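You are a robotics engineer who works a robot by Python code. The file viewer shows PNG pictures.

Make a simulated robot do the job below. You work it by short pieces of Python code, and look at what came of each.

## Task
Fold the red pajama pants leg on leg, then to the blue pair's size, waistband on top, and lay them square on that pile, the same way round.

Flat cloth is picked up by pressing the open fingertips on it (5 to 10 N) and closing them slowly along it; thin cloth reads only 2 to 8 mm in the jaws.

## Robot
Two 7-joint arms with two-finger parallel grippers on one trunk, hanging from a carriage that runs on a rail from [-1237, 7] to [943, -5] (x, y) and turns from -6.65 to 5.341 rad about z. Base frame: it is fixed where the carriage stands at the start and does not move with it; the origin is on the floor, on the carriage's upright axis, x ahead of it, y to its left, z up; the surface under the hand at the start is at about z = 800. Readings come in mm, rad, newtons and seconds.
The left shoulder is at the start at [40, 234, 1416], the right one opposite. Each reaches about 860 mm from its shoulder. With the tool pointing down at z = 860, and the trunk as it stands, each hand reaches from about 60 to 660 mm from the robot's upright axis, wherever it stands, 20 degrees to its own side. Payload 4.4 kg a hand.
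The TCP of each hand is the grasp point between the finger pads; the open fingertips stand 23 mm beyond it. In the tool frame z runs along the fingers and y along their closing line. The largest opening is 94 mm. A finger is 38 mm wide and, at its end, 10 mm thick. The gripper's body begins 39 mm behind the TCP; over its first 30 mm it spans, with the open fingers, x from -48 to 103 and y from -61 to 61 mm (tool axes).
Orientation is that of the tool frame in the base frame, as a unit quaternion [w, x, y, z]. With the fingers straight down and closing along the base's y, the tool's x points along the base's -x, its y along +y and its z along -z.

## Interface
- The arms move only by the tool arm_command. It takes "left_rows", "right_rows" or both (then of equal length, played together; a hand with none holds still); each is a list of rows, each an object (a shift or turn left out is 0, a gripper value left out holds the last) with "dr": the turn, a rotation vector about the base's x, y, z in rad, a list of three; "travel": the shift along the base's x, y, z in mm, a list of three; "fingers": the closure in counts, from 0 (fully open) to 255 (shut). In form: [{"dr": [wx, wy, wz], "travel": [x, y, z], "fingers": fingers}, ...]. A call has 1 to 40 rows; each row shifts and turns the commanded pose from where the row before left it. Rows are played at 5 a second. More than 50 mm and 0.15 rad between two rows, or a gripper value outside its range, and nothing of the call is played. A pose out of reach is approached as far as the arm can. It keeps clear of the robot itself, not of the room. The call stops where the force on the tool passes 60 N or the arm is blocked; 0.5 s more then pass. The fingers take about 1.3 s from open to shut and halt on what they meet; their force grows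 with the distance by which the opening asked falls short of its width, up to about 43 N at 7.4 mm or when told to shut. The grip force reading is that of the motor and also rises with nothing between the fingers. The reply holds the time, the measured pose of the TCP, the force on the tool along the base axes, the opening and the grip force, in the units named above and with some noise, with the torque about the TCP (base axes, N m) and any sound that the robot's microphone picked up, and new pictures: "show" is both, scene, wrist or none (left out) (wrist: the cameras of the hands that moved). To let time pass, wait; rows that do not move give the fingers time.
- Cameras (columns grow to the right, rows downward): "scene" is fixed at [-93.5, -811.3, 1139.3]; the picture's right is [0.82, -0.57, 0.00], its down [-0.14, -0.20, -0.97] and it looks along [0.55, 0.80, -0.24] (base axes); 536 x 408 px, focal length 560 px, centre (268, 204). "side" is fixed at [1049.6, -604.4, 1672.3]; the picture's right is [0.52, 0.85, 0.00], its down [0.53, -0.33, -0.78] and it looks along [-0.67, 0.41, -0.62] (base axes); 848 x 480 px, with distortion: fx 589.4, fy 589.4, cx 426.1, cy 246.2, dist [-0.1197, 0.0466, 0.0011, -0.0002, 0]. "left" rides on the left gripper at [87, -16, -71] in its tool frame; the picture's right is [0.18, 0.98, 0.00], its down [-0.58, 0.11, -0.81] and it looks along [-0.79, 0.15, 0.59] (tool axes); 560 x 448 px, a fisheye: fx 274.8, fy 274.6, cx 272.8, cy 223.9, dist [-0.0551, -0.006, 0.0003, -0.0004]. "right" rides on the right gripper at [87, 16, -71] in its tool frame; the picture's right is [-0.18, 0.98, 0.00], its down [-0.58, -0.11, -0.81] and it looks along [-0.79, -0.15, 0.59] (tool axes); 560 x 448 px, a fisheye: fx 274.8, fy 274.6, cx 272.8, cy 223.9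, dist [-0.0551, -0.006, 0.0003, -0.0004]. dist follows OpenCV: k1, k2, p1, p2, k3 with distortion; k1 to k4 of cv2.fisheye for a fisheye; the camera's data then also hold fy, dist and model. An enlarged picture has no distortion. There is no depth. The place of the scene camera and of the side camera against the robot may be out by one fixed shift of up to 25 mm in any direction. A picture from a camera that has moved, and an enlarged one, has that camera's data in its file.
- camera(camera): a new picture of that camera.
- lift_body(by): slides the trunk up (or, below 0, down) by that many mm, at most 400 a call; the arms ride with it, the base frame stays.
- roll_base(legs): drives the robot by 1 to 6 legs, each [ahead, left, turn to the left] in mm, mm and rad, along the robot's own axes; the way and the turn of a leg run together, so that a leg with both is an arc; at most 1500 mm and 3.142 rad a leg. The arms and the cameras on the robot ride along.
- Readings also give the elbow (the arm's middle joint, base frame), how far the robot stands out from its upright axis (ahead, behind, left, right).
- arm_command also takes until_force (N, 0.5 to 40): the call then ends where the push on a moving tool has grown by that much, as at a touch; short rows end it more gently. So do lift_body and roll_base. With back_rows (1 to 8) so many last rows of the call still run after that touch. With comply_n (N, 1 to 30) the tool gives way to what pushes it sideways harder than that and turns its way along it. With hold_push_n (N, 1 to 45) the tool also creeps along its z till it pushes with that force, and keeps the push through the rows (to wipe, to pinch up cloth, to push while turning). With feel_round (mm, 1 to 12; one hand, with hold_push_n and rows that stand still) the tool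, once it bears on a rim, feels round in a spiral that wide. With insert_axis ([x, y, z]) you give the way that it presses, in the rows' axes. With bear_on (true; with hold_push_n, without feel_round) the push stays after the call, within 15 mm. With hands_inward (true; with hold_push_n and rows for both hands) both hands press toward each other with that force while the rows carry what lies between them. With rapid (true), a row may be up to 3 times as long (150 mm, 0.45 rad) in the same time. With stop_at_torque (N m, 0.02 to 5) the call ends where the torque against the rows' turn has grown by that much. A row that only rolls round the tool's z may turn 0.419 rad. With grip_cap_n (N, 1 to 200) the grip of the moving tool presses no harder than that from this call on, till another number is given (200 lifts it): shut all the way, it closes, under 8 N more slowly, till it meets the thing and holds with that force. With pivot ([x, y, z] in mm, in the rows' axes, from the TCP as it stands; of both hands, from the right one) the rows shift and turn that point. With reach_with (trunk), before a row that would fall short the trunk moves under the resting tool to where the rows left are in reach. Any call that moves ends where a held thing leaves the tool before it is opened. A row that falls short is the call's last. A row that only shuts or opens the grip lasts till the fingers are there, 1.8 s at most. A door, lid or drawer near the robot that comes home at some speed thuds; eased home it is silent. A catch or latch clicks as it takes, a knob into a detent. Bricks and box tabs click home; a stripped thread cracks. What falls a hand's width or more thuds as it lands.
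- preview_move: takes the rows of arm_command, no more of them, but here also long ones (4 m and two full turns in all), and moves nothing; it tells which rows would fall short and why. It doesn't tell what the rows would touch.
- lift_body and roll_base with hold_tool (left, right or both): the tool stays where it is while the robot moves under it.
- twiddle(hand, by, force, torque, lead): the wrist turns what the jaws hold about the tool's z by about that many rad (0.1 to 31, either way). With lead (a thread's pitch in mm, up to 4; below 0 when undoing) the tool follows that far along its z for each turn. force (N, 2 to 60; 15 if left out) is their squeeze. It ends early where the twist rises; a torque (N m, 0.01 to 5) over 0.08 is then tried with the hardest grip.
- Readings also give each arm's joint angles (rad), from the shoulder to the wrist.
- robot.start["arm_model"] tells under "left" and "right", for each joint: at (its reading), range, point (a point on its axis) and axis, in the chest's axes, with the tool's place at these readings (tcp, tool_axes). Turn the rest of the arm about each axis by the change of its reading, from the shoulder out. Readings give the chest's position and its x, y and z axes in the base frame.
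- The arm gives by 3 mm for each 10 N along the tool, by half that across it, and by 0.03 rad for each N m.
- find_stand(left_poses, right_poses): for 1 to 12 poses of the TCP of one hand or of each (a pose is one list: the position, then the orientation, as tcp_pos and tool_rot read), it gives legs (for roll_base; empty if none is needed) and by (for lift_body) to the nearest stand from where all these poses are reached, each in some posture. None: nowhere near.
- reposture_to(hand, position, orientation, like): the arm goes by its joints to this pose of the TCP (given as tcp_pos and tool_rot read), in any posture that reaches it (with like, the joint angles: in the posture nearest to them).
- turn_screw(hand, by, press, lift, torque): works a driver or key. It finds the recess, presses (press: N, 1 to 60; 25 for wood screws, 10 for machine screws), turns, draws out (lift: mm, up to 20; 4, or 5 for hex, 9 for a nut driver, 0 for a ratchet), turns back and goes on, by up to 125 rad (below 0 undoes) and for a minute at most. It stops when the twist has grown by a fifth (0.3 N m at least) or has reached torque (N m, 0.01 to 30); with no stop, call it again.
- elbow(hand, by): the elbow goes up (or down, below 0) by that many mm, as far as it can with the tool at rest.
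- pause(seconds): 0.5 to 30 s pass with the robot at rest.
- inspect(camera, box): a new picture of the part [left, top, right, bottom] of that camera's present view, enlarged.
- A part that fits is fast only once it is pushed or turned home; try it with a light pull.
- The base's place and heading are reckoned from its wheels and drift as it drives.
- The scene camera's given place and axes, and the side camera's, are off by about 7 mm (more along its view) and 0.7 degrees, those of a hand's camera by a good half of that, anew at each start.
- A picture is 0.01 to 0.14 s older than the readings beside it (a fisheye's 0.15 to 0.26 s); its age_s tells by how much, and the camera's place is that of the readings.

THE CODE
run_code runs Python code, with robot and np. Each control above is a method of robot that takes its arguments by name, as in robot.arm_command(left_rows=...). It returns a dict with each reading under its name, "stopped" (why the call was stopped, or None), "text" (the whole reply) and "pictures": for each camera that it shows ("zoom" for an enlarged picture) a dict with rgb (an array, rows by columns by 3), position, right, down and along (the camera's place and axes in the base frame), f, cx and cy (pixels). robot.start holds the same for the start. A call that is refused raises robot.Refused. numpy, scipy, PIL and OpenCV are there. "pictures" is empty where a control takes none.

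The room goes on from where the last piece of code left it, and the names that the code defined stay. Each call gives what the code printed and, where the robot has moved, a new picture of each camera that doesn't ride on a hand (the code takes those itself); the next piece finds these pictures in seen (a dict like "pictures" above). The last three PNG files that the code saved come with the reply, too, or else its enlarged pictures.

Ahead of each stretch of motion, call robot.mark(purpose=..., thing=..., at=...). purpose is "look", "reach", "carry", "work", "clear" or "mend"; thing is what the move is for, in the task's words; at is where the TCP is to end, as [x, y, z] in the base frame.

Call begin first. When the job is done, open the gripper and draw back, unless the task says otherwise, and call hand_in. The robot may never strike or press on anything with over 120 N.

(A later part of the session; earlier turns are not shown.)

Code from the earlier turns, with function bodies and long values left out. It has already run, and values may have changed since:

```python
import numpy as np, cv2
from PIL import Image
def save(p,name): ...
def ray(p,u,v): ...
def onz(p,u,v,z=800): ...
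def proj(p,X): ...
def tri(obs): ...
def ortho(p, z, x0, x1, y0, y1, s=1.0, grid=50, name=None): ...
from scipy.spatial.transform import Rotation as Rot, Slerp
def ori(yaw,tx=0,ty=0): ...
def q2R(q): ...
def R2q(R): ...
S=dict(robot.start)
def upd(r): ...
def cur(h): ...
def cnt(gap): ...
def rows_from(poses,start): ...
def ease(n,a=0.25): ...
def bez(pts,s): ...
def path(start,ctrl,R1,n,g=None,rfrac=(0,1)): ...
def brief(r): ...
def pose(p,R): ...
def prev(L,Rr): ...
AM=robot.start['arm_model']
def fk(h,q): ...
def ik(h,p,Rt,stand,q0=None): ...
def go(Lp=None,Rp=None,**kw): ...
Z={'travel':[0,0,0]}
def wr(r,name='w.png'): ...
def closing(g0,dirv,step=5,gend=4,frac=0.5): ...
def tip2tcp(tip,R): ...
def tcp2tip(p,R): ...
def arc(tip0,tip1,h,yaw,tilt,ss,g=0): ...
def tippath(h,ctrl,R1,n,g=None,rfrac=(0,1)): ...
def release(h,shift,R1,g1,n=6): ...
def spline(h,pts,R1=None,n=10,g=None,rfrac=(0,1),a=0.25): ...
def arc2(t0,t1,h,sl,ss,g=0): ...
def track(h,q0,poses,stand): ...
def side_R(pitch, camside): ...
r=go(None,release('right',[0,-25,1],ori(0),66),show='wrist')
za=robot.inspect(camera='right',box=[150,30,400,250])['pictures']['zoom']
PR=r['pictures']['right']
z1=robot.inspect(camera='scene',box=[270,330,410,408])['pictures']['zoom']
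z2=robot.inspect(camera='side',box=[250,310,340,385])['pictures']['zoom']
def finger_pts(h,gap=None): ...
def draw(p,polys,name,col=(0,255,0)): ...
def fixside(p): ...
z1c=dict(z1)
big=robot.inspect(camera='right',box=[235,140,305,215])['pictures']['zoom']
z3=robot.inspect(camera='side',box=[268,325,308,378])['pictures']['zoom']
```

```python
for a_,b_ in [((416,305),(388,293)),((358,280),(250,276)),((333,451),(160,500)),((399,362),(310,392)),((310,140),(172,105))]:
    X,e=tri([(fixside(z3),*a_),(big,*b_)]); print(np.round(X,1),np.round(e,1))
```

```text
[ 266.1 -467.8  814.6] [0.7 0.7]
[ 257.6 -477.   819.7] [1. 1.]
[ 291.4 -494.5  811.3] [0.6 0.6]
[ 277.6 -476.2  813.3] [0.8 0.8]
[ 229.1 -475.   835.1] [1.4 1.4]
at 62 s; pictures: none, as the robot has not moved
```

```python
def chain(wps,step=35,astep=0.15):
    out=[]
    for (p0,r0),(p1,r1) in zip(wps[:-1],wps[1:]):
        p0=np.array(p0,float);p1=np.array(p1,float)
        n=int(np.ceil(max(np.linalg.norm(p1-p0)/step,(r1*r0.inv()).magnitude()/astep,1))); sl=Slerp([0,1],Rot.concatenate([r0,r1]))
        out+=[(p0+(p1-p0)*i/n,sl(i/n)) for i in range(1,n+1)]
    return out
ye=-360
q0=S['right_joint angles']; print(q0)
w1=[cur('right'),([203,-385,838],ori(0)),([-8,ye,838],ori(-90)),([-8,ye,900],ori(-90))]
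o=track('right',q0,chain(w1),(0,-0.514,1296)); q1=o[-1][0]; print(np.round(q1,2),max(x[1] for x in o))
w2=[w1[-1],([-120,ye,900],side_R(50,1)),([-170,ye,815],side_R(12,1)),([-90,ye,808],side_R(12,1)),([-10,ye,1020],side_R(40,1)),([160,-20,1030],side_R(45,1)),([0,-20,860],side_R(25,1)),([-80,-20,890],side_R(25,1))]
rg=np.array(AM['right']['range'])
for st in [(0,-0.514,1296),(-120,-0.514,1296),(-250,-0.514,1296),(-250,-0.1,1296),(-400,-0.1,1296),(-400,0.2,1296),(-250,0.2,1296),(-500,0,1296)]:
    # drive with the tool held
    q=q1
    for s in np.linspace(0,1,8)[1:]:
        stt=tuple(np.array((0,-0.514,1296))*(1-s)+np.array(st)*s); q=track('right',q,[w1[-1]],stt)[0][0]
    print(st)
    for a_,b_ in zip(w2[:-1],w2[1:]):
        o=track('right',q,chain([a_,b_]),st); q=o[-1][0]
        print('   ',b_[0],np.round(q,2),'err',round(max(x[1] for x in o),1),'marg',round(min(np.min(np.minimum(x[0]-rg[:,0],rg[:,1]-x[0])) for x in o),2),'elb',np.round(o[-1][2]))
```

```text
[0.721, 0.892, -1.222, 1.775, 1.0, -1.354, 0.339]
[ 0.01  1.35 -1.02  2.46  0.6  -1.21  2.26] 14.600606773117681
(0, -0.514, 1296)
    [-120, -360, 900] [ 1.12  2.02 -2.52  2.42 -0.71 -0.22  2.95] err 51.3 marg 0.05 elb [-374. -455. 1336.]
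    [-170, -360, 815] [ 0.29  1.1  -2.43  1.62  1.33  1.73  0.95] err 0.3 marg 0.05 elb [-212. -521. 1108.]
    [-90, -360, 808] [ 0.43  1.09 -2.39  1.73  1.39  1.57  0.92] err 0.0 marg 0.15 elb [-187. -534. 1112.]
    [-10, -360, 1020] [ 0.85  1.85 -2.2   2.46  1.65  0.45  0.69] err 61.8 marg 0.05 elb [-323. -509. 1333.]
    [160, -20, 1030] [ 0.15  0.06 -1.63  2.46  2.53  1.96 -0.79] err 120.9 marg 0.05 elb [ -29. -244.  924.]
    [0, -20, 860] [ 0.05  0.45 -2.12  2.03  1.82  1.56 -0.04] err 5.3 marg 0.05 elb [-149. -346.  947.]
    [-80, -20, 890] [-0.06  0.52 -2.23  2.04  1.64  1.66 -0.05] err 0.0 marg 0.34 elb [-196. -346.  960.]
(-120, -0.514, 1296)
    [-120, -360, 900] [-0.94  1.41 -0.39  2.43 -0.58 -0.61  2.95] err 6.2 marg 0.05 elb [-416. -525. 1231.]
    [-170, -360, 815] [-0.97  0.29  0.26  1.8  -0.69  0.79  2.42] err 11.5 marg 0.05 elb [-497. -187. 1069.]
    [-90, -360, 808] [-0.82  0.31  0.13  1.83 -0.78  0.61  2.5 ] err 0.0 marg 0.23 elb [-468. -210. 1032.]
    [-10, -360, 1020] [-0.52  1.37 -0.34  2.46 -0.05 -0.48  2.63] err 61.6 marg 0.05 elb [-394. -534. 1209.]
    [160, -20, 1030] [ 0.02 -0.12 -1.19  2.28 -0.49 -1.7   2.  ] err 87.0 marg 0.05 elb [-149. -169.  928.]
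    [0, -20, 860] [-0.24  0.41 -1.47  2.03 -1.23 -1.04  2.82] err 0.0 marg 0.18 elb [-330. -290.  950.]
    [-80, -20, 890] [-0.36  0.53 -1.56  2.13 -1.42 -1.1   2.87] err 0.0 marg 0.13 elb [-384. -306.  979.]
(-250, -0.514, 1296)
    [-120, -360, 900] [-0.1   1.17 -0.84  2.38  0.06 -0.79  2.42] err 0.0 marg 0.14 elb [-492. -517. 1126.]
    [-170, -360, 815] [-0.74  0.45 -0.05  1.87 -0.58  0.4   2.37] err 0.0 marg 0.2 elb [-587. -263. 1024.]
    [-90, -360, 808] [-0.52  0.46 -0.21  1.82 -0.62  0.25  2.42] err 0.0 marg 0.48 elb [-533. -292.  987.]
    [-10, -360, 1020] [ 0.23  0.99 -0.73  2.46  0.36 -1.04  2.27] err 1.2 marg 0.05 elb [-415. -523. 1085.]
    [160, -20, 1030] [ 0.51 -0.14 -1.21  1.92 -0.1  -1.65  2.32] err 3.6 marg 0.05 elb [-126. -246.  982.]
    [0, -20, 860] [ 0.18  0.24 -1.59  1.9  -0.88 -1.18  2.84] err 0.0 marg 0.16 elb [-302. -308.  931.]
    [-80, -20, 890] [ 0.07  0.34 -1.68  2.09 -1.01 -1.29  2.8 ] err 0.0 marg 0.17 elb [-357. -319.  933.]
(-250, -0.1, 1296)
    [-120, -360, 900] [-1.1   1.15 -0.17  2.45 -0.49 -0.8   2.95] err 11.1 marg 0.05 elb [-395. -562. 1197.]
    [-170, -360, 815] [-0.93 -0.12  0.5   1.85 -0.84  0.76  2.51] err 24.8 marg 0.05 elb [-513. -180. 1051.]
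    [-90, -360, 808] [-0.8  -0.05  0.4   1.86 -0.93  0.58  2.6 ] err 0.0 marg 0.26 elb [-481. -208. 1014.]
    [-10, -360, 1020] [-1.04  1.25  0.2   2.46 -0.17 -0.65  2.88] err 58.6 marg 0.05 elb [-349. -585. 1213.]
    [160, -20, 1030] [ 0.26 -0.02 -0.86  2.17 -0.35 -1.76  2.19] err 71.8 marg 0.05 elb [-115. -218.  940.]
    [0, -20, 860] [-0.14  0.31 -1.22  1.99 -1.1  -1.22  2.87] err 0.0 marg 0.13 elb [-283. -317.  932.]
    [-80, -20, 890] [-0.28  0.35 -1.32  2.11 -1.27 -1.3   2.86] err 0.0 marg 0.14 elb [-337. -328.  946.]
(-400, -0.1, 1296)
    [-120, -360, 900] [-0.2   1.25 -0.7   2.33 -0.04 -0.89  2.84] err 0.0 marg 0.16 elb [-423. -584. 1156.]
    [-170, -360, 815] [-0.71  0.11  0.24  1.87 -0.86  0.33  2.6 ] err 0.1 marg 0.05 elb [-606. -265.  994.]
    [-90, -360, 808] [-0.52  0.21  0.11  1.78 -0.89  0.18  2.67] err 0.0 marg 0.34 elb [-546. -302.  964.]
    [-10, -360, 1020] [-0.01  1.09 -0.38  2.36  0.32 -1.05  2.48] err 0.0 marg 0.15 elb [-389. -565. 1112.]
    [160, -20, 1030] [ 0.67  0.06 -0.9   1.73 -0.01 -1.56  2.4 ] err 0.0 marg 0.16 elb [-136. -259. 1014.]
    [0, -20, 860] [ 0.23  0.25 -1.21  1.79 -0.77 -1.2   2.89] err 0.0 marg 0.12 elb [-295. -311.  938.]
    [-80, -20, 890] [ 0.11  0.3  -1.28  2.01 -0.87 -1.34  2.83] err 0.0 marg 0.14 elb [-343. -325.  933.]
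(-400, 0.2, 1296)
    [-120, -360, 900] [-1.1   0.8   0.21  2.39 -0.05 -0.76  2.58] err 0.3 marg 0.05 elb [-470. -532. 1153.]
    [-170, -360, 815] [-0.88 -0.06  0.45  1.87 -0.48  0.42  2.29] err 0.0 marg 0.06 elb [-581. -266. 1035.]
    [-90, -360, 808] [-0.72  0.04  0.39  1.82 -0.5   0.27  2.32] err 0.0 marg 0.33 elb [-529. -294.  996.]
    [-10, -360, 1020] [-0.88  0.93  0.44  2.46  0.27 -0.92  2.47] err 10.4 marg 0.05 elb [-396. -553. 1138.]
    [160, -20, 1030] [ 0.48  0.25 -0.62  1.98 -0.09 -1.68  2.37] err 14.1 marg 0.05 elb [-112. -256.  981.]
    [0, -20, 860] [ 0.    0.35 -0.94  1.93 -0.88 -1.26  2.91] err 0.0 marg 0.1 elb [-275. -321.  936.]
    [-80, -20, 890] [-0.13  0.36 -1.03  2.11 -1.02 -1.38  2.86] err 0.0 marg 0.11 elb [-324. -331.  937.]
(-250, 0.2, 1296)
    [-120, -360, 900] [ 1.27  2.36 -2.52  2.46 -0.28 -0.32  2.95] err 100.0 marg 0.05 elb [-352. -543. 1347.]
    [-170, -360, 815] [ 1.39  2.52 -2.52  2.22  0.71  0.35  1.78] err 247.0 marg 0.05 elb [-404. -509. 1324.]
    [-90, -360, 808] [ 1.57  2.52 -2.52  2.22  0.68  0.21  1.81] err 238.9 marg 0.05 elb [-405. -509. 1271.]
    [-10, -360, 1020] [ 1.57  2.42 -2.52  2.46  2.81  0.32 -0.22] err 193.5 marg 0.05 elb [-377. -530. 1270.]
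    [160, -20, 1030] [ 0.23  0.21 -0.76  2.36  2.79  1.9  -0.76] err 102.8 marg 0.05 elb [ -49. -257.  940.]
    [0, -20, 860] [-0.17  0.39 -1.21  2.05  1.99  1.47 -0.11] err 0.0 marg 0.15 elb [-189. -344.  942.]
    [-80, -20, 890] [-0.3   0.37 -1.33  2.12  1.81  1.57 -0.13] err 0.0 marg 0.39 elb [-238. -347.  949.]
(-500, 0, 1296)
    [-120, -360, 900] [-0.08  1.17 -0.62  2.18  0.16 -0.9   2.72] err 0.0 marg 0.28 elb [-447. -573. 1133.]
    [-170, -360, 815] [-0.56  0.17  0.2   1.81 -0.91  0.17  2.7 ] err 0.1 marg 0.05 elb [-628. -304.  967.]
    [-90, -360, 808] [-0.36  0.26  0.09  1.67 -0.91  0.06  2.74] err 0.0 marg 0.26 elb [-557. -332.  946.]
    [-10, -360, 1020] [ 0.18  1.06 -0.45  2.15  0.4  -1.03  2.44] err 0.1 marg 0.25 elb [-397. -555. 1110.]
    [160, -20, 1030] [ 0.83  0.1  -0.85  1.43  0.1  -1.38  2.4 ] err 0.0 marg 0.37 elb [-170. -250. 1057.]
    [0, -20, 860] [ 0.35  0.24 -1.08  1.62 -0.65 -1.11  2.89] err 0.0 marg 0.11 elb [-319. -297.  953.]
    [-80, -20, 890] [ 0.23  0.3  -1.13  1.89 -0.72 -1.28  2.84] err 0.0 marg 0.13 elb [-363. -317.  942.]
at 62 s; pictures: none, as the robot has not moved
```

```python
def evalstand(st,cs,ye=-360,yaw0=0,verbose=True):
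    q=np.array(q0); w0=(np.array([243,-470,875.]),ori(0))
    for s in np.linspace(0,1,8)[1:]:
        stt=tuple(np.array((0,-0.514,1296))*(1-s)+np.array(st)*s); o=track('right',q,[w0],stt); q=o[0][0]
    print(st,cs,'after drive',np.round(q,2),round(o[0][1],1))
    w=[w0,([203,-385,838],ori(yaw0)),([-8,ye,838],ori(yaw0-90)),([-20,ye,890],ori(yaw0-90)),([-130,ye,890],side_R(50,cs)),([-150,ye,820],side_R(15,cs)),([-90,ye,808],side_R(15,cs)),([60,ye,1010],side_R(40,cs)),([170,-20,1020],side_R(45,cs)),([0,-20,860],side_R(28,cs)),([-70,-20,885],side_R(28,cs))]
    for a_,b_ in zip(w[:-1],w[1:]):
        o=track('right',q,chain([a_,b_]),st); q=o[-1][0]
        print('   ',b_[0],np.round(q,2),'err',round(max(x[1] for x in o),1),'marg',round(min(np.min(np.minimum(x[0]-rg[:,0],rg[:,1]-x[0])) for x in o),2),'elb',np.round(o[-1][2]))
for st in [(-280,-0.514,1296),(-320,-0.35,1296),(-340,-0.2,1296)]:
    evalstand(st,1)
evalstand((-320,-0.35,1296),-1,yaw0=90)
```

```text
(-280, -0.514, 1296) 1 after drive [ 1.13  0.02 -1.19  0.32  1.09 -1.27 -0.22] 0.3
    [203, -385, 838] [ 0.96  0.19 -1.26  0.91  0.99 -1.34  0.18] err 0.1 marg 0.53 elb [-110. -414. 1090.]
    [-8, -360, 838] [ 0.46  0.6  -0.96  1.82  0.71 -1.6   1.97] err 0.0 marg 0.41 elb [-316. -469. 1015.]
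    [-20, -360, 890] [ 0.48  0.65 -0.92  1.97  0.78 -1.71  2.03] err 0.0 marg 0.29 elb [-322. -484. 1028.]
    [-130, -360, 890] [-0.15  1.05 -0.72  2.33  0.16 -0.82  2.26] err 0.0 marg 0.19 elb [-522. -495. 1092.]
    [-150, -360, 820] [-0.6   0.57 -0.23  1.91 -0.36  0.17  2.23] err 0.0 marg 0.24 elb [-592. -317. 1015.]
    [-90, -360, 808] [-0.42  0.54 -0.35  1.82 -0.37  0.1   2.24] err 0.0 marg 0.64 elb [-543. -331.  985.]
    [60, -360, 1010] [ 0.42  0.73 -0.78  2.21  0.42 -1.11  2.12] err 0.0 marg 0.3 elb [-352. -495. 1036.]
    [170, -20, 1020] [ 0.56 -0.17 -1.18  1.78 -0.07 -1.55  2.32] err 0.0 marg 0.23 elb [-138. -242.  993.]
    [0, -20, 860] [ 0.2   0.2  -1.52  1.87 -0.77 -1.16  2.76] err 0.0 marg 0.24 elb [-317. -297.  930.]
    [-70, -20, 885] [ 0.1   0.29 -1.59  2.05 -0.87 -1.26  2.73] err 0.0 marg 0.25 elb [-365. -308.  930.]
(-320, -0.35, 1296) 1 after drive [ 1.12  0.18 -1.16  0.37  1.11 -1.27 -0.18] 0.2
    [203, -385, 838] [ 0.96  0.32 -1.21  0.91  1.02 -1.33  0.21] err 0.1 marg 0.61 elb [-108. -422. 1094.]
    [-8, -360, 838] [ 0.44  0.71 -0.92  1.83  0.77 -1.54  2.07] err 0.0 marg 0.47 elb [-304. -495. 1033.]
    [-20, -360, 890] [ 0.46  0.77 -0.88  1.98  0.84 -1.64  2.13] err 0.0 marg 0.36 elb [-310. -512. 1049.]
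    [-130, -360, 890] [-0.21  1.12 -0.7   2.34  0.02 -0.84  2.51] err 0.0 marg 0.18 elb [-490. -538. 1115.]
    [-150, -360, 820] [-0.68  0.4  -0.05  1.92 -0.7   0.19  2.52] err 0.0 marg 0.23 elb [-594. -302. 1008.]
    [-90, -360, 808] [-0.51  0.42 -0.16  1.83 -0.71  0.1   2.55] err 0.0 marg 0.46 elb [-545. -325.  980.]
    [60, -360, 1010] [ 0.39  0.85 -0.73  2.21  0.38 -1.08  2.26] err 0.0 marg 0.29 elb [-341. -526. 1061.]
    [170, -20, 1020] [ 0.64 -0.08 -1.1   1.76 -0.03 -1.55  2.4 ] err 0.0 marg 0.3 elb [-126. -260. 1006.]
    [0, -20, 860] [ 0.25  0.21 -1.45  1.85 -0.74 -1.23  2.84] err 0.0 marg 0.17 elb [-291. -312.  935.]
    [-70, -20, 885] [ 0.15  0.28 -1.52  2.03 -0.84 -1.34  2.8 ] err 0.0 marg 0.18 elb [-335. -322.  932.]
(-340, -0.2, 1296) 1 after drive [ 1.05  0.43 -1.13  0.63  1.13 -1.31 -0.05] 0.1
    [203, -385, 838] [ 0.91  0.5  -1.17  1.02  1.05 -1.32  0.27] err 0.0 marg 0.68 elb [-104. -443. 1095.]
    [-8, -360, 838] [ 0.38  0.86 -0.89  1.87  0.83 -1.46  2.17] err 0.0 marg 0.55 elb [-286. -522. 1059.]
    [-20, -360, 890] [ 0.4   0.93 -0.85  2.02  0.89 -1.55  2.23] err 0.0 marg 0.46 elb [-292. -540. 1080.]
    [-130, -360, 890] [-0.31  1.24 -0.71  2.36 -0.17 -0.85  2.83] err 0.0 marg 0.15 elb [-436. -575. 1156.]
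    [-150, -360, 820] [-0.75  0.22  0.14  1.93 -0.91  0.27  2.67] err 0.1 marg 0.05 elb [-587. -277. 1009.]
    [-90, -360, 808] [-0.6   0.29  0.03  1.85 -0.92  0.16  2.72] err 0.0 marg 0.28 elb [-541. -307.  982.]
    [60, -360, 1010] [ 0.23  0.97 -0.59  2.26  0.35 -1.06  2.37] err 0.0 marg 0.25 elb [-331. -547. 1083.]
    [170, -20, 1020] [ 0.63  0.02 -1.01  1.8  -0.04 -1.58  2.42] err 0.0 marg 0.25 elb [-115. -266. 1002.]
    [0, -20, 860] [ 0.22  0.26 -1.36  1.87 -0.75 -1.27  2.87] err 0.0 marg 0.13 elb [-275. -319.  936.]
    [-70, -20, 885] [ 0.12  0.31 -1.43  2.04 -0.86 -1.39  2.83] err 0.0 marg 0.15 elb [-318. -329.  933.]
(-320, -0.35, 1296) -1 after drive [ 1.12  0.18 -1.16  0.37  1.11 -1.27 -0.18] 0.2
    [203, -385, 838] [ 1.01  0.33 -1.35  0.91  1.13 -1.27 -1.33] err 0.0 marg 0.44 elb [-102. -429. 1108.]
    [-8, -360, 838] [ 0.58  0.77 -1.13  1.83  0.85 -1.44  0.59] err 0.0 marg 0.57 elb [-287. -519. 1063.]
    [-20, -360, 890] [ 0.61  0.84 -1.09  1.98  0.91 -1.53  0.65] err 0.0 marg 0.47 elb [-294. -536. 1083.]
    [-130, -360, 890] [ 0.46  1.26 -1.49  2.34 -0.17 -0.86 -0.22] err 0.0 marg 0.18 elb [-419. -582. 1167.]
    [-150, -360, 820] [ 0.14  1.09 -1.47  1.92 -1.46 -0.95  0.69] err 0.0 marg 0.23 elb [-442. -542. 1097.]
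    [-90, -360, 808] [ 0.23  1.   -1.43  1.83 -1.38 -0.86  0.66] err 0.0 marg 0.64 elb [-412. -532. 1073.]
    [60, -360, 1010] [ 1.02  1.03 -1.53  2.21  0.27 -0.93 -0.36] err 0.0 marg 0.29 elb [-291. -585. 1183.]
    [170, -20, 1020] [ 1.06  0.04 -1.53  1.76  0.31 -1.48 -0.25] err 0.0 marg 0.3 elb [ -48. -330. 1114.]
    [0, -20, 860] [ 0.71  0.15 -1.96  1.85 -0.48 -1.54  0.13] err 0.0 marg 0.46 elb [-150. -340. 1005.]
    [-70, -20, 885] [ 0.66  0.17 -2.03  2.03 -0.57 -1.72  0.09] err 0.0 marg 0.29 elb [-172. -343.  991.]
at 62 s; pictures: none, as the robot has not moved
```

```python
robot.mark(purpose='reach',thing='folded red pajama pants',at=[203,-386,838])
r=go(None,path(cur('right'),[[240,-470,895],[210,-400,895],[203,-386,875]],ori(0),7,70))
r=upd(robot.roll_base(legs=[[-239.5,-135.5,0]],hold_tool='both')); brief(r); print(r['right_joint angles'])
r=robot.camera(camera='right'); PR=r['pictures']['right']; wr(r,'w1.png')
zs=robot.inspect(camera='side',box=[240,260,400,385])['pictures']['zoom']; save(zs,'a.png')
ortho(PR,818,90,330,-540,-260,3,grid=20,name='o.png');
```

```text
stopped None
time 70.1
left_tcp_pos [428.6, 111.0, 1029.9]
left_tool_rot [-0.002, 0.502, 0.865, -0.001]
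left_force [-0.9, -0.2, 0.4]
left_finger_gap 65.6
left_finger_force 0.0
right_tcp_pos [201.8, -385.5, 874.4]
right_tool_rot [0.0, 0.001, 1.0, 0.0]
right_force [0.5, -0.7, -3.5]
right_finger_gap 69.9
right_finger_force 0.1
chest position [-276.4, 2.0, 1295.8]
robot x, y, heading [-273.9, 6.3, -0.514]
[0.984, 0.25, -1.237, 1.049, 0.998, -1.428, 0.229]
at 70 s; pictures: scene, side, w1.png, a.png, o.png
```

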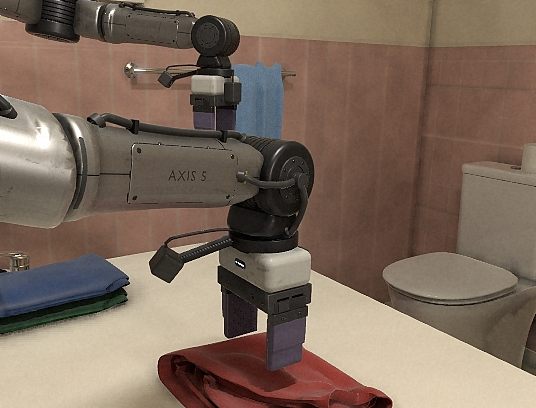

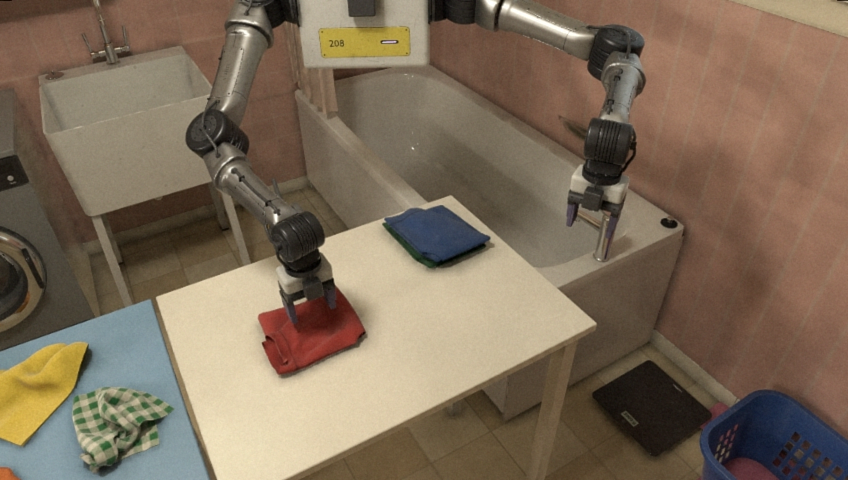

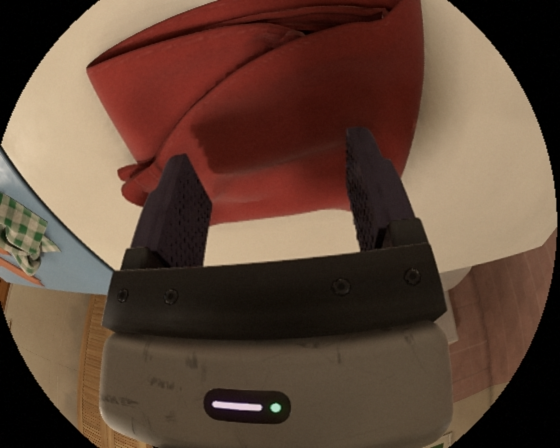

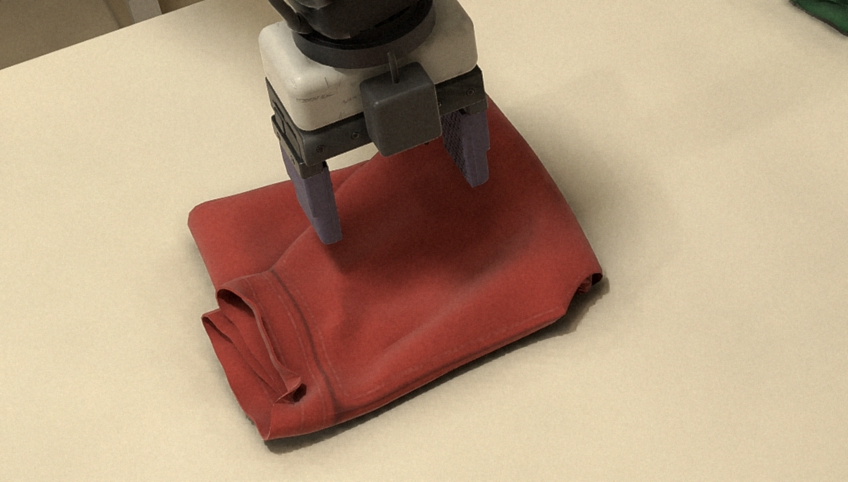

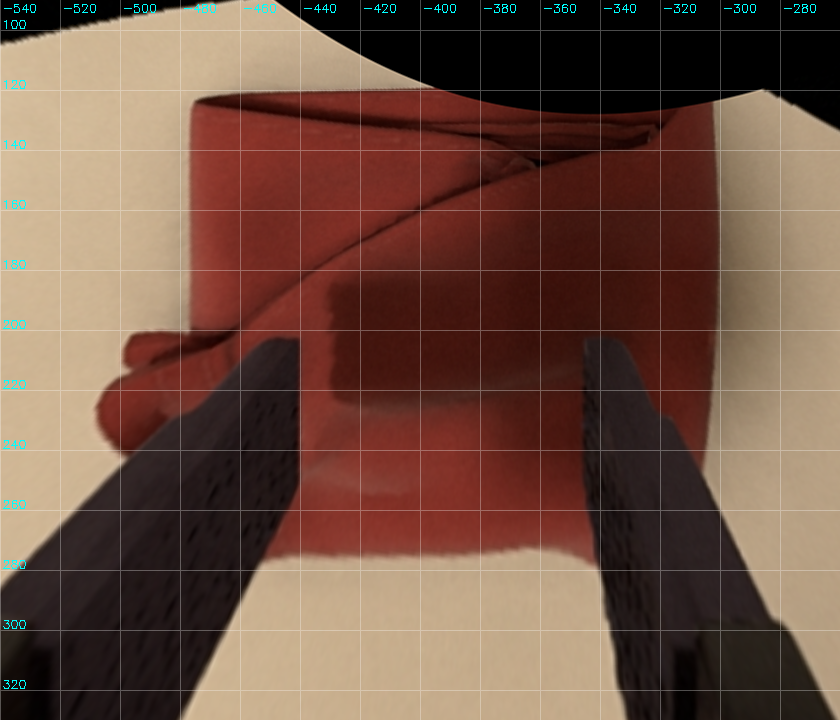

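```python
r=go(None,path(cur('right'),[[202,-384,843]],ori(0),3,70))
r=upd(robot.arm_command(right_rows=[Z]*5,hold_push_n=6)); print(r['right_tcp_pos'],r['right_force'],r['right_moment'],r['stopped'])
robot.mark(purpose='carry',thing='folded red pajama pants, to the table edge',at=[-8,-360,836])
pS=cur('right')[0].copy()
def slide_rows(d,ang,n):
    s=np.diff(np.r_[0,ease(n)])
    return [{'travel':[float(d[0]*k),float(d[1]*k),0],'dr':[0,0,float(np.radians(ang)*k)]} for k in s]
r=upd(robot.arm_command(right_rows=slide_rows([-40,5],-20,6),hold_push_n=6,show='wrist')); brief(r); wr(r,'w1.png')
zs=robot.inspect(camera='side',box=[220,245,400,385])['pictures']['zoom']; save(zs,'a.png')
```

```text
[202.5, -384.7, 835.7] [-1.7, -1.6, 4.6] [0.31, 0.0, -0.04] None
stopped None
time 73.9
left_tcp_pos [429.5, 110.6, 1030.3]
left_tool_rot [-0.002, 0.502, 0.865, 0.0]
left_force [-1.3, -0.8, 0.2]
left_finger_gap 65.6
left_finger_force 0.1
right_tcp_pos [165.4, -379.6, 835.4]
right_tool_rot [0.002, 0.172, 0.985, -0.001]
right_force [3.0, -0.1, 7.1]
right_finger_gap 69.7
right_finger_force 0.0
chest position [-275.7, 1.5, 1295.9]
robot x, y, heading [-273.9, 6.3, -0.514]
at 74 s; pictures: scene, side, w1.png, a.png
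```

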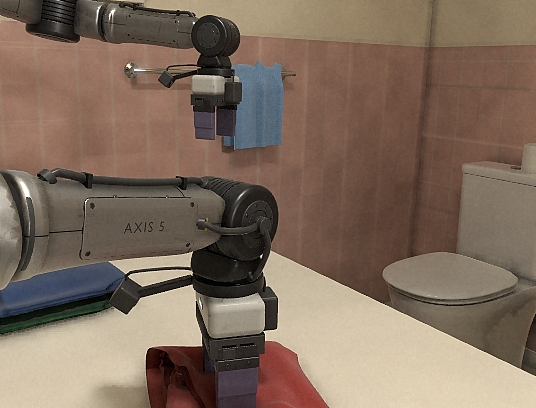

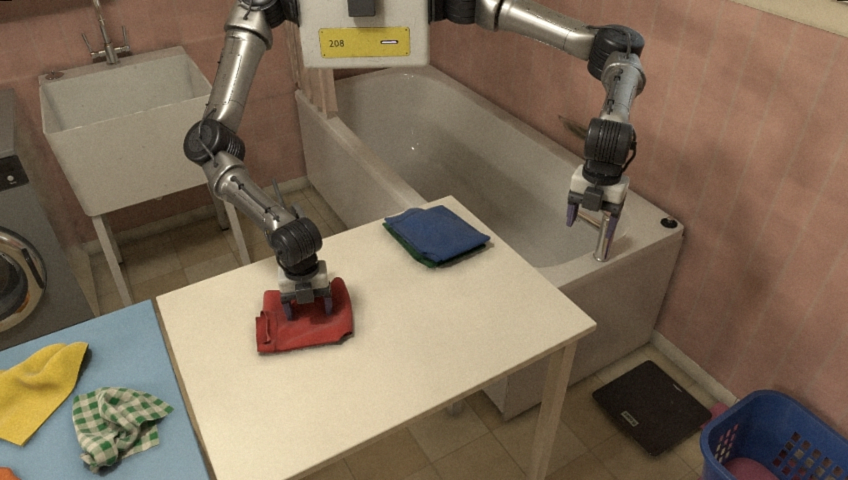

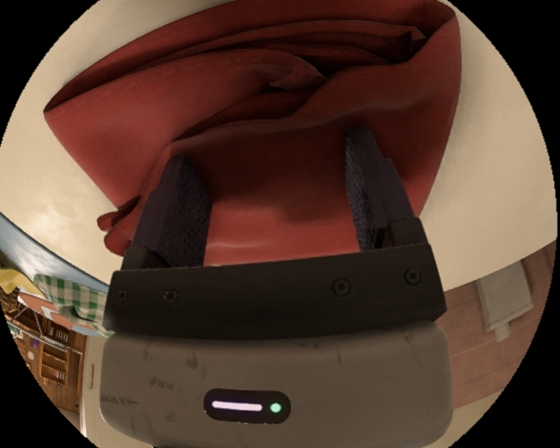

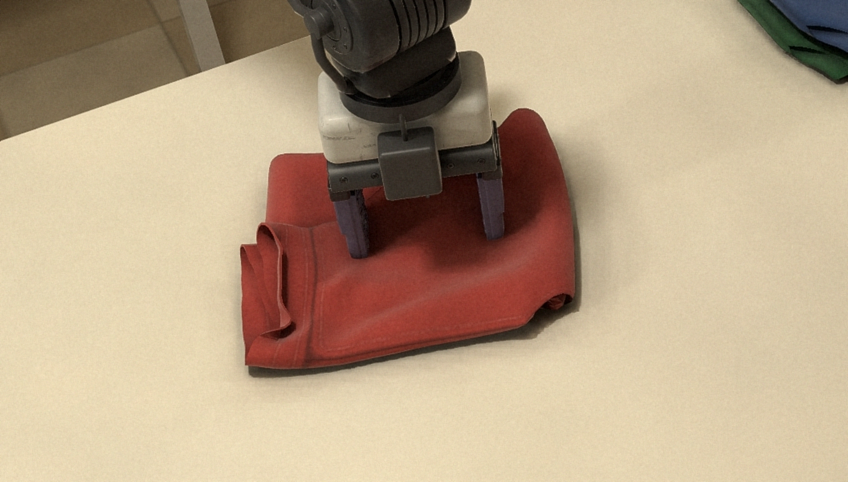

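```python
r=upd(robot.arm_command(right_rows=slide_rows([-150,20],-70,16),hold_push_n=6,show='wrist')); brief(r); wr(r,'w1.png'); PR=r['pictures']['right']
zs=robot.inspect(camera='side',box=[200,210,380,340])['pictures']['zoom']; save(zs,'a.png')
o1=ortho(PR,800,-140,160,-480,-220,2.2,grid=20); o2=ortho(fixside(zs),800,-140,160,-480,-220,2.2,grid=20)
Image.fromarray(np.hstack([o1,o2])).save('o.png')
```

```text
stopped None
time 77.5
left_tcp_pos [429.0, 110.6, 1030.1]
left_tool_rot [-0.002, 0.502, 0.865, -0.001]
left_force [-0.9, -0.2, 1.0]
left_finger_gap 65.6
left_finger_force 0.1
right_tcp_pos [13.9, -359.8, 836.7]
right_tool_rot [0.002, 0.707, 0.707, 0.002]
right_force [2.4, 0.6, 8.7]
right_finger_gap 69.7
right_finger_force 0.2
chest position [-276.1, 1.5, 1295.8]
robot x, y, heading [-273.9, 6.3, -0.514]
at 78 s; pictures: scene, side, w1.png, a.png, o.png
```

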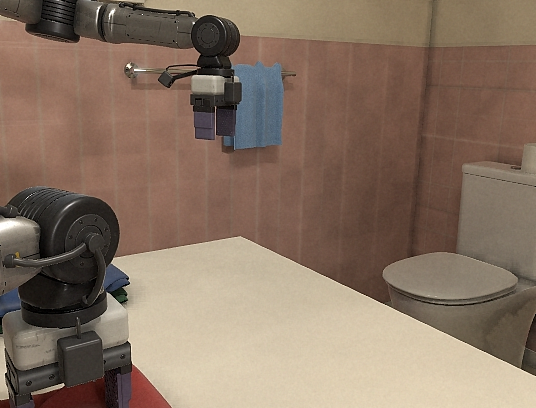

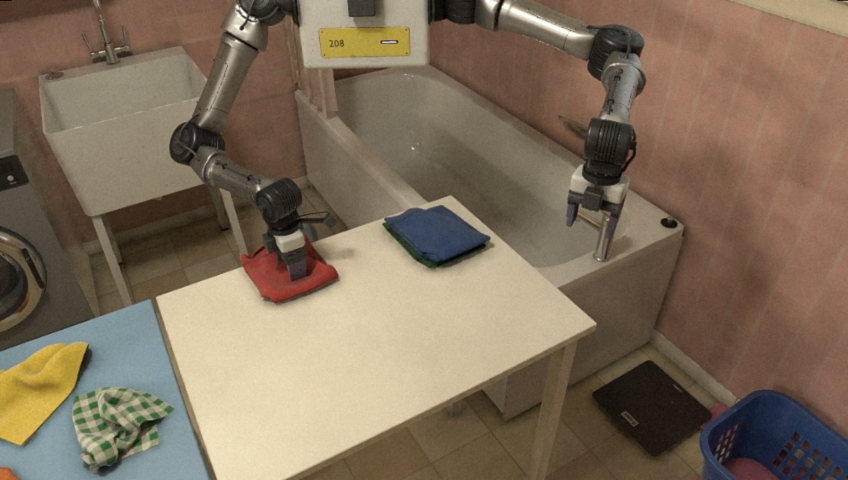

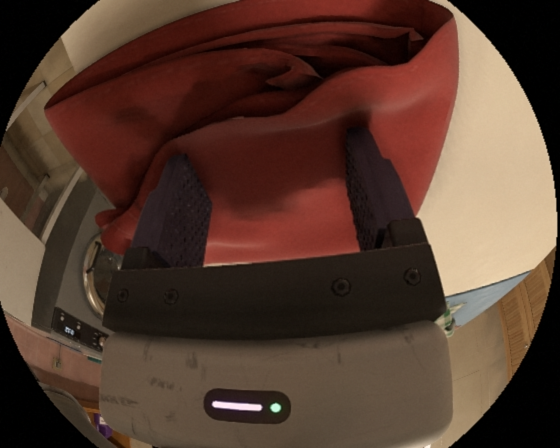

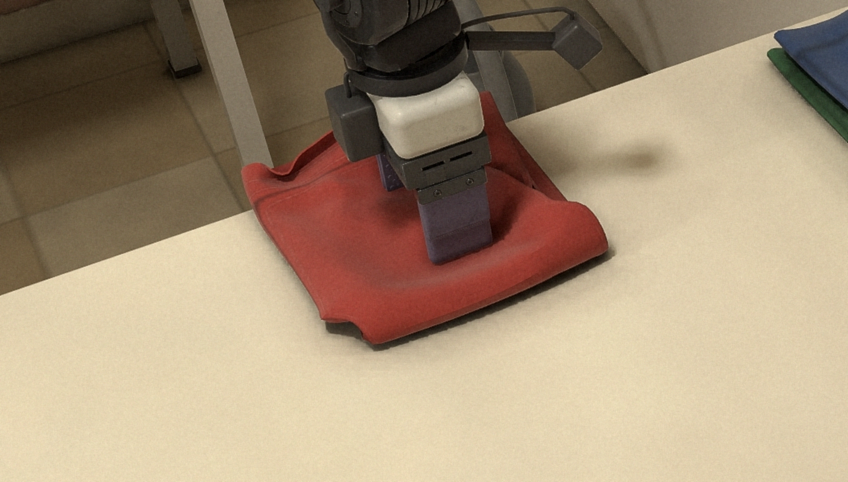

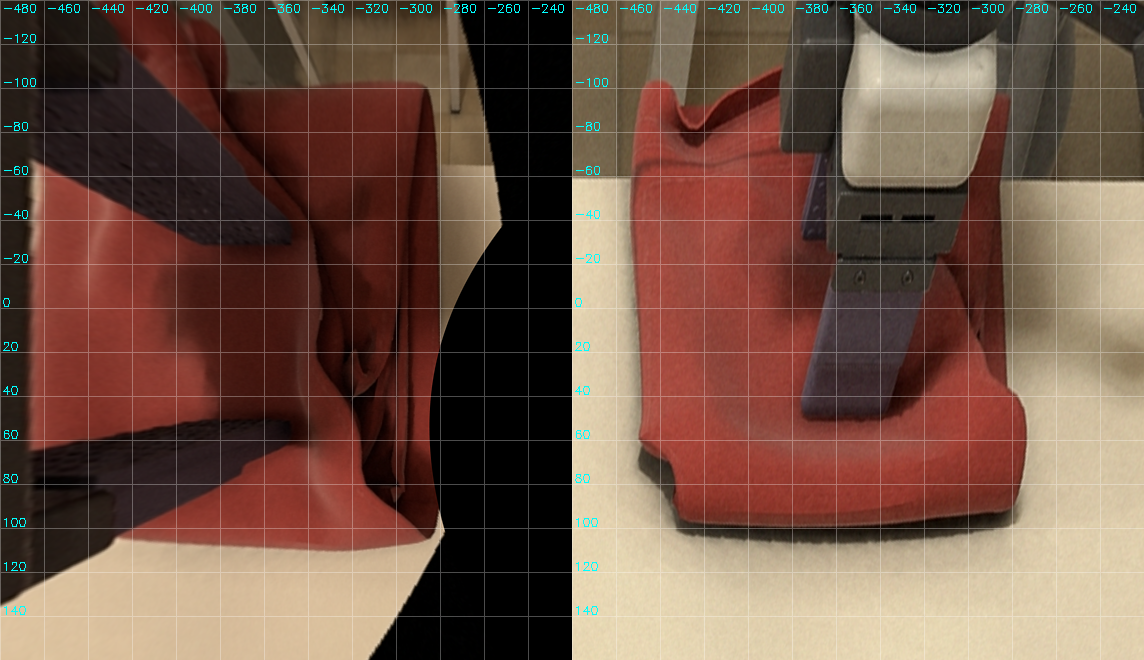

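```python
r=upd(robot.arm_command(right_rows=slide_rows([-24,0],0,3),hold_push_n=6,show='wrist')); brief(r); PRe=r['pictures']['right']
Rside=side_R(15,1)
tipg=np.array([-71,-378,808.])
pre=tip2tcp(tipg+np.array([-75,0,6]),Rside); print(pre)
p0,R0_=cur('right')
Rp=path((p0,R0_),[[p0[0],p0[1],930],[-90,-372,960],[-185,-378,900],pre],Rside,18,None,rfrac=(0.14,0.92))
Rp=[(p,R,70 if i<3 else 88) for i,(p,R,g) in enumerate(Rp)]
for p,R,g in Rp:
    M=R.as_matrix(); lo=p+M@np.array([0,-(g/2+10),23]); body=p+M@np.array([0,-61,-39]); print(np.round(p),np.round(lo),np.round(body))
print(robot.preview_move(right_rows=rows_from(Rp,cur('right')))['text'])
```

```text
stopped None
time 78.7
left_tcp_pos [429.0, 110.8, 1030.2]
left_tool_rot [-0.002, 0.502, 0.865, -0.001]
left_force [-0.6, -0.6, 0.2]
left_finger_gap 65.6
left_finger_force 0.1
right_tcp_pos [-10.7, -359.8, 837.6]
right_tool_rot [0.002, 0.707, 0.707, 0.002]
right_force [2.4, 1.6, 6.8]
right_finger_gap 69.9
right_finger_force 0.0
chest position [-276.1, 1.7, 1295.8]
robot x, y, heading [-273.9, 6.3, -0.514]
[-168.216294   -378.          819.95283804]
[ -11. -360.  846.] [ -56. -360.  823.] [ -72. -360.  884.]
[ -12. -360.  857.] [ -57. -360.  834.] [ -73. -360.  896.]
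[ -15. -360.  871.] [ -60. -360.  848.] [ -77. -360.  910.]
[ -22. -361.  887.] [ -75. -361.  862.] [ -84. -361.  923.]
[ -32. -363.  901.] [ -82. -363.  870.] [ -98. -363.  931.]
[ -45. -364.  912.] [ -91. -364.  876.] [-114. -364.  934.]
[ -60. -366.  919.] [-102. -366.  878.] [-131. -366.  933.]
[ -77. -368.  922.] [-113. -368.  876.] [-149. -368.  927.]
[ -94. -370.  921.] [-125. -370.  871.] [-166. -370.  918.]
[-111. -372.  917.] [-136. -372.  864.] [-183. -372.  906.]
[-127. -374.  909.] [-147. -374.  853.] [-197. -374.  890.]
[-142. -375.  898.] [-155. -375.  840.] [-209. -375.  871.]
[-155. -376.  883.] [-161. -376.  825.] [-218. -376.  849.]
[-164. -377.  867.] [-163. -377.  808.] [-223. -377.  825.]
[-169. -378.  851.] [-163. -378.  793.] [-224. -378.  804.]
[-170. -378.  838.] [-162. -378.  780.] [-223. -378.  789.]
[-169. -378.  827.] [-161. -378.  769.] [-223. -378.  778.]
[-168. -378.  820.] [-160. -378.  762.] [-222. -378.  771.]
every row is in reach
at 79 s; pictures: scene, side
```

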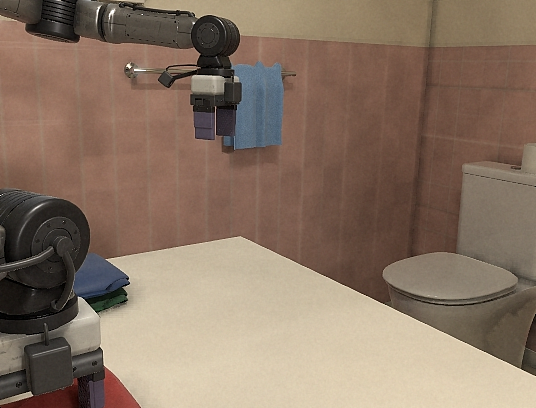

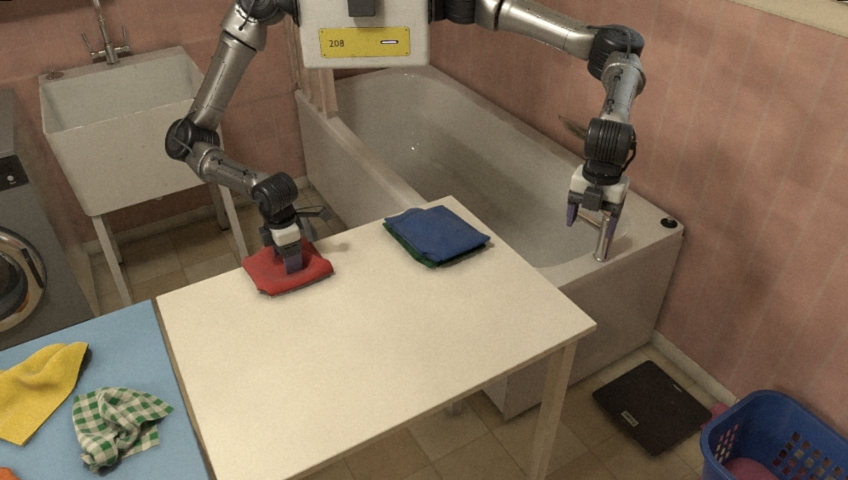

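```python
robot.mark(purpose='reach',thing='waistband end of the folded red pajama pants',at=[float(a) for a in tip2tcp(tipg,Rside)])
r=go(None,Rp,show='wrist'); brief(r); wr(r,'w1.png'); PR=r['pictures']['right']; print(r['right_joint angles'],r['right_elbow'])
zs=robot.inspect(camera='side',box=[200,210,360,320])['pictures']['zoom']; save(zs,'a.png')
za=robot.inspect(camera='right',box=[140,0,440,260])['pictures']['zoom']; save(za,'z.png')
```

```text
stopped None
time 83.1
left_tcp_pos [428.5, 111.0, 1029.8]
left_tool_rot [-0.002, 0.502, 0.865, -0.001]
left_force [-0.4, -0.8, 0.5]
left_finger_gap 65.6
left_finger_force 0.0
right_tcp_pos [-169.5, -378.0, 818.4]
right_tool_rot [0.429, 0.563, 0.562, 0.428]
right_force [-2.9, 0.6, 3.4]
right_finger_gap 87.8
right_finger_force 0.1
chest position [-276.5, 1.8, 1296.1]
robot x, y, heading [-273.9, 6.3, -0.514]
[-0.644, 0.607, -0.185, 1.888, -0.293, 0.227, 2.197] [-601.0, -324.0, 1029.0]
at 83 s; pictures: scene, side, w1.png, a.png, z.png
```

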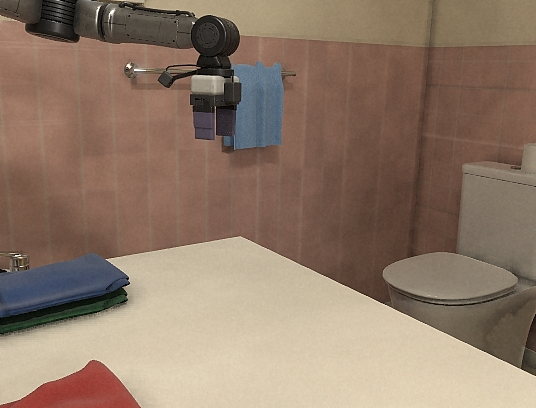

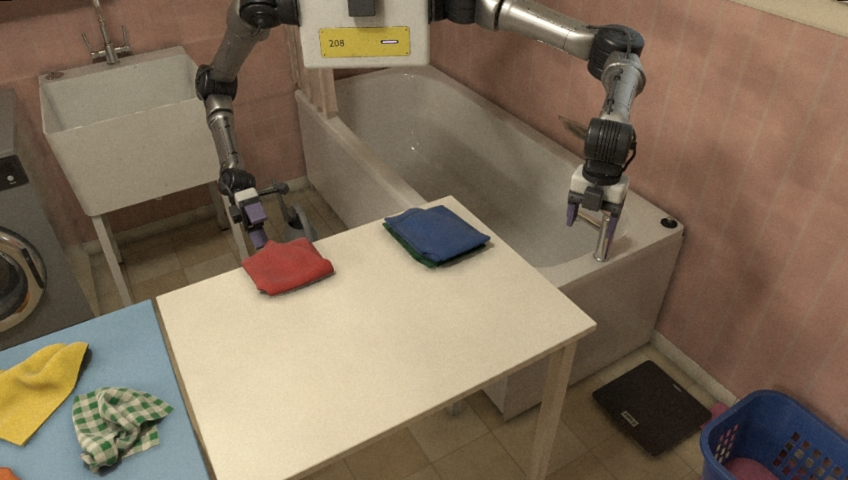

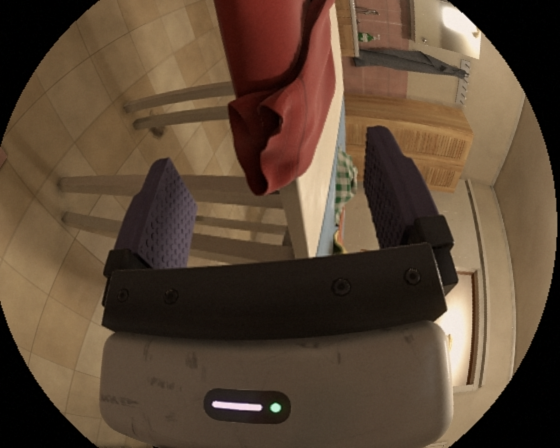

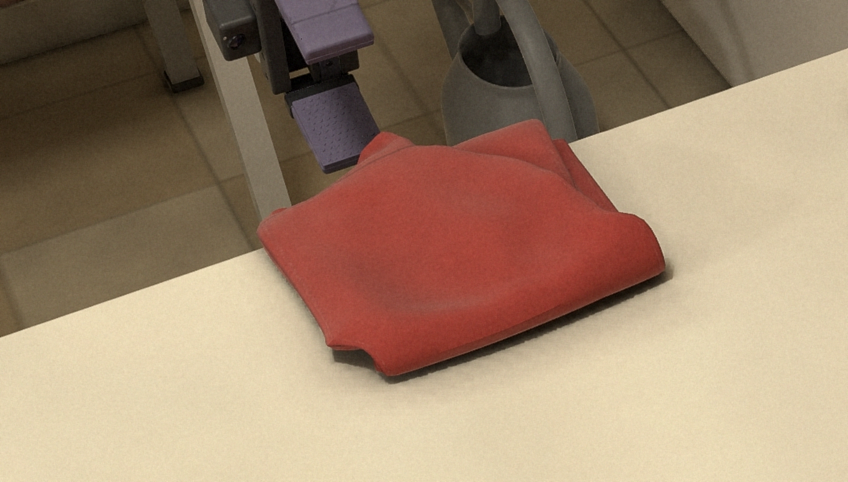

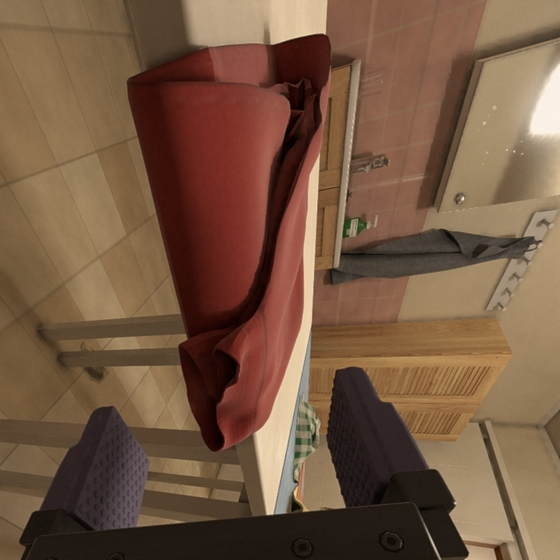

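```python
def ony(p,u,v,y):
    o,d=ray(p,u,v); return o+d*(y-o[1])/d[1]
for nm,u,v,y in [('knee low edge',187,335,-360),('knee low edge',160,210,-320),('wb lower corner',180,347,-357),('wb upper corner',214,350,-360),('wb fold corner',218,450,-455),('wb low mid',190,405,-400),('table edge top',252,440,-470),('table edge top',272,500,-560),('wb top',266,310,-362)]:
    print(nm,np.round(ony(za,u,v,y)))
print(tri([(fixside(zs),383,131),(za,214,350)]))
print(tri([(fixside(zs),277,210),(za,232,446)]))
polys=[[[-65,y,800],[-65,y+700,800]] for y in (-660,)]
im=np.ascontiguousarray(za['rgb'].copy())
for x,z,c in [(-65,800,(0,255,0)),(-60,800,(0,255,255)),(-100,780,(255,255,0)),(-100,770,(255,0,255))]:
    uv=proj(za,[[x,y,z] for y in np.linspace(-660,-270,30)]); cv2.polylines(im,[np.round(uv).astype(np.int32)],False,c,1)
Image.fromarray(im).save('z.png')
draw(fixside(zs),finger_pts('right'),'a.png')
```

```text
knee low edge [-102. -360.  779.]
knee low edge [ -54. -320.  759.]
wb lower corner [-119. -357.  783.]
wb upper corner [-117. -360.  799.]
wb fold corner [ -98. -455.  773.]
wb low mid [-110. -400.  771.]
table edge top [ -71. -470.  794.]
table edge top [ -76. -560.  806.]
wb top [ -77. -362.  816.]
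(array([-119.24996987, -362.84231981,  800.11464632]), [3.607973657379265, 3.6079736573793824])
(array([-104.42833895, -437.37362528,  788.33631113]), [3.493674792242179, 3.4936747922420577])
at 83 s; pictures: z.png, a.png
```

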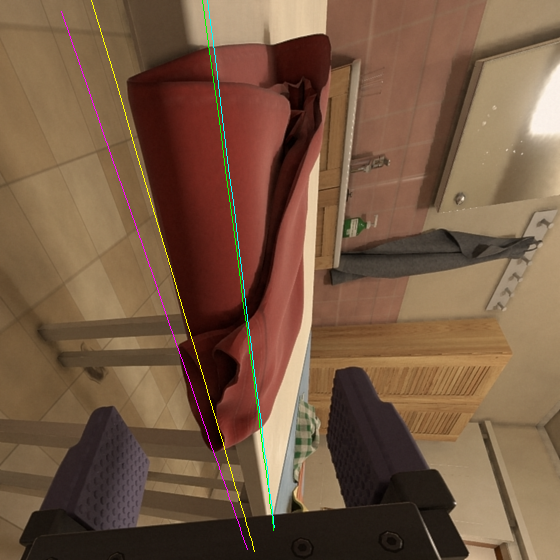

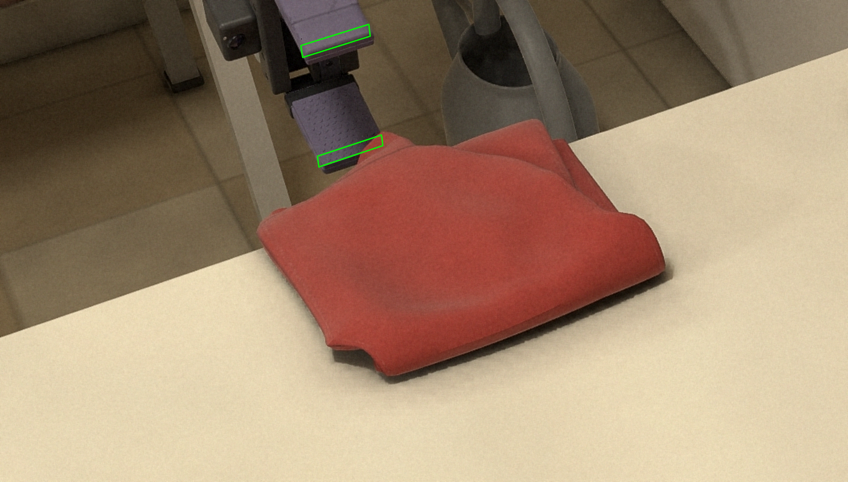

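```python
Rlev=side_R(0,1)
Rp=tippath('right',[[-146,-378,795],[-125,-378,799],[-72,-378,800]],Rlev,8,88,rfrac=(0,0.6))
print(robot.preview_move(right_rows=rows_from(Rp,cur('right')))['text'])
r=go(None,Rp,show='wrist'); brief(r); wr(r,'w1.png'); PR=r['pictures']['right']
zs=robot.inspect(camera='side',box=[200,210,360,320])['pictures']['zoom']; save(zs,'a.png')
```

```text
every row is in reach
stopped None
time 85.0
left_tcp_pos [428.9, 110.7, 1030.0]
left_tool_rot [-0.002, 0.502, 0.865, 0.0]
left_force [-0.8, 0.2, 0.7]
left_finger_gap 65.6
left_finger_force 0.1
right_tcp_pos [-94.1, -378.2, 799.9]
right_tool_rot [0.502, 0.499, 0.5, 0.5]
right_force [-4.1, 1.5, 2.1]
right_finger_gap 87.8
right_finger_force 0.0
chest position [-276.2, 1.7, 1295.4]
robot x, y, heading [-273.9, 6.3, -0.514]
at 85 s; pictures: scene, side, w1.png, a.png
```

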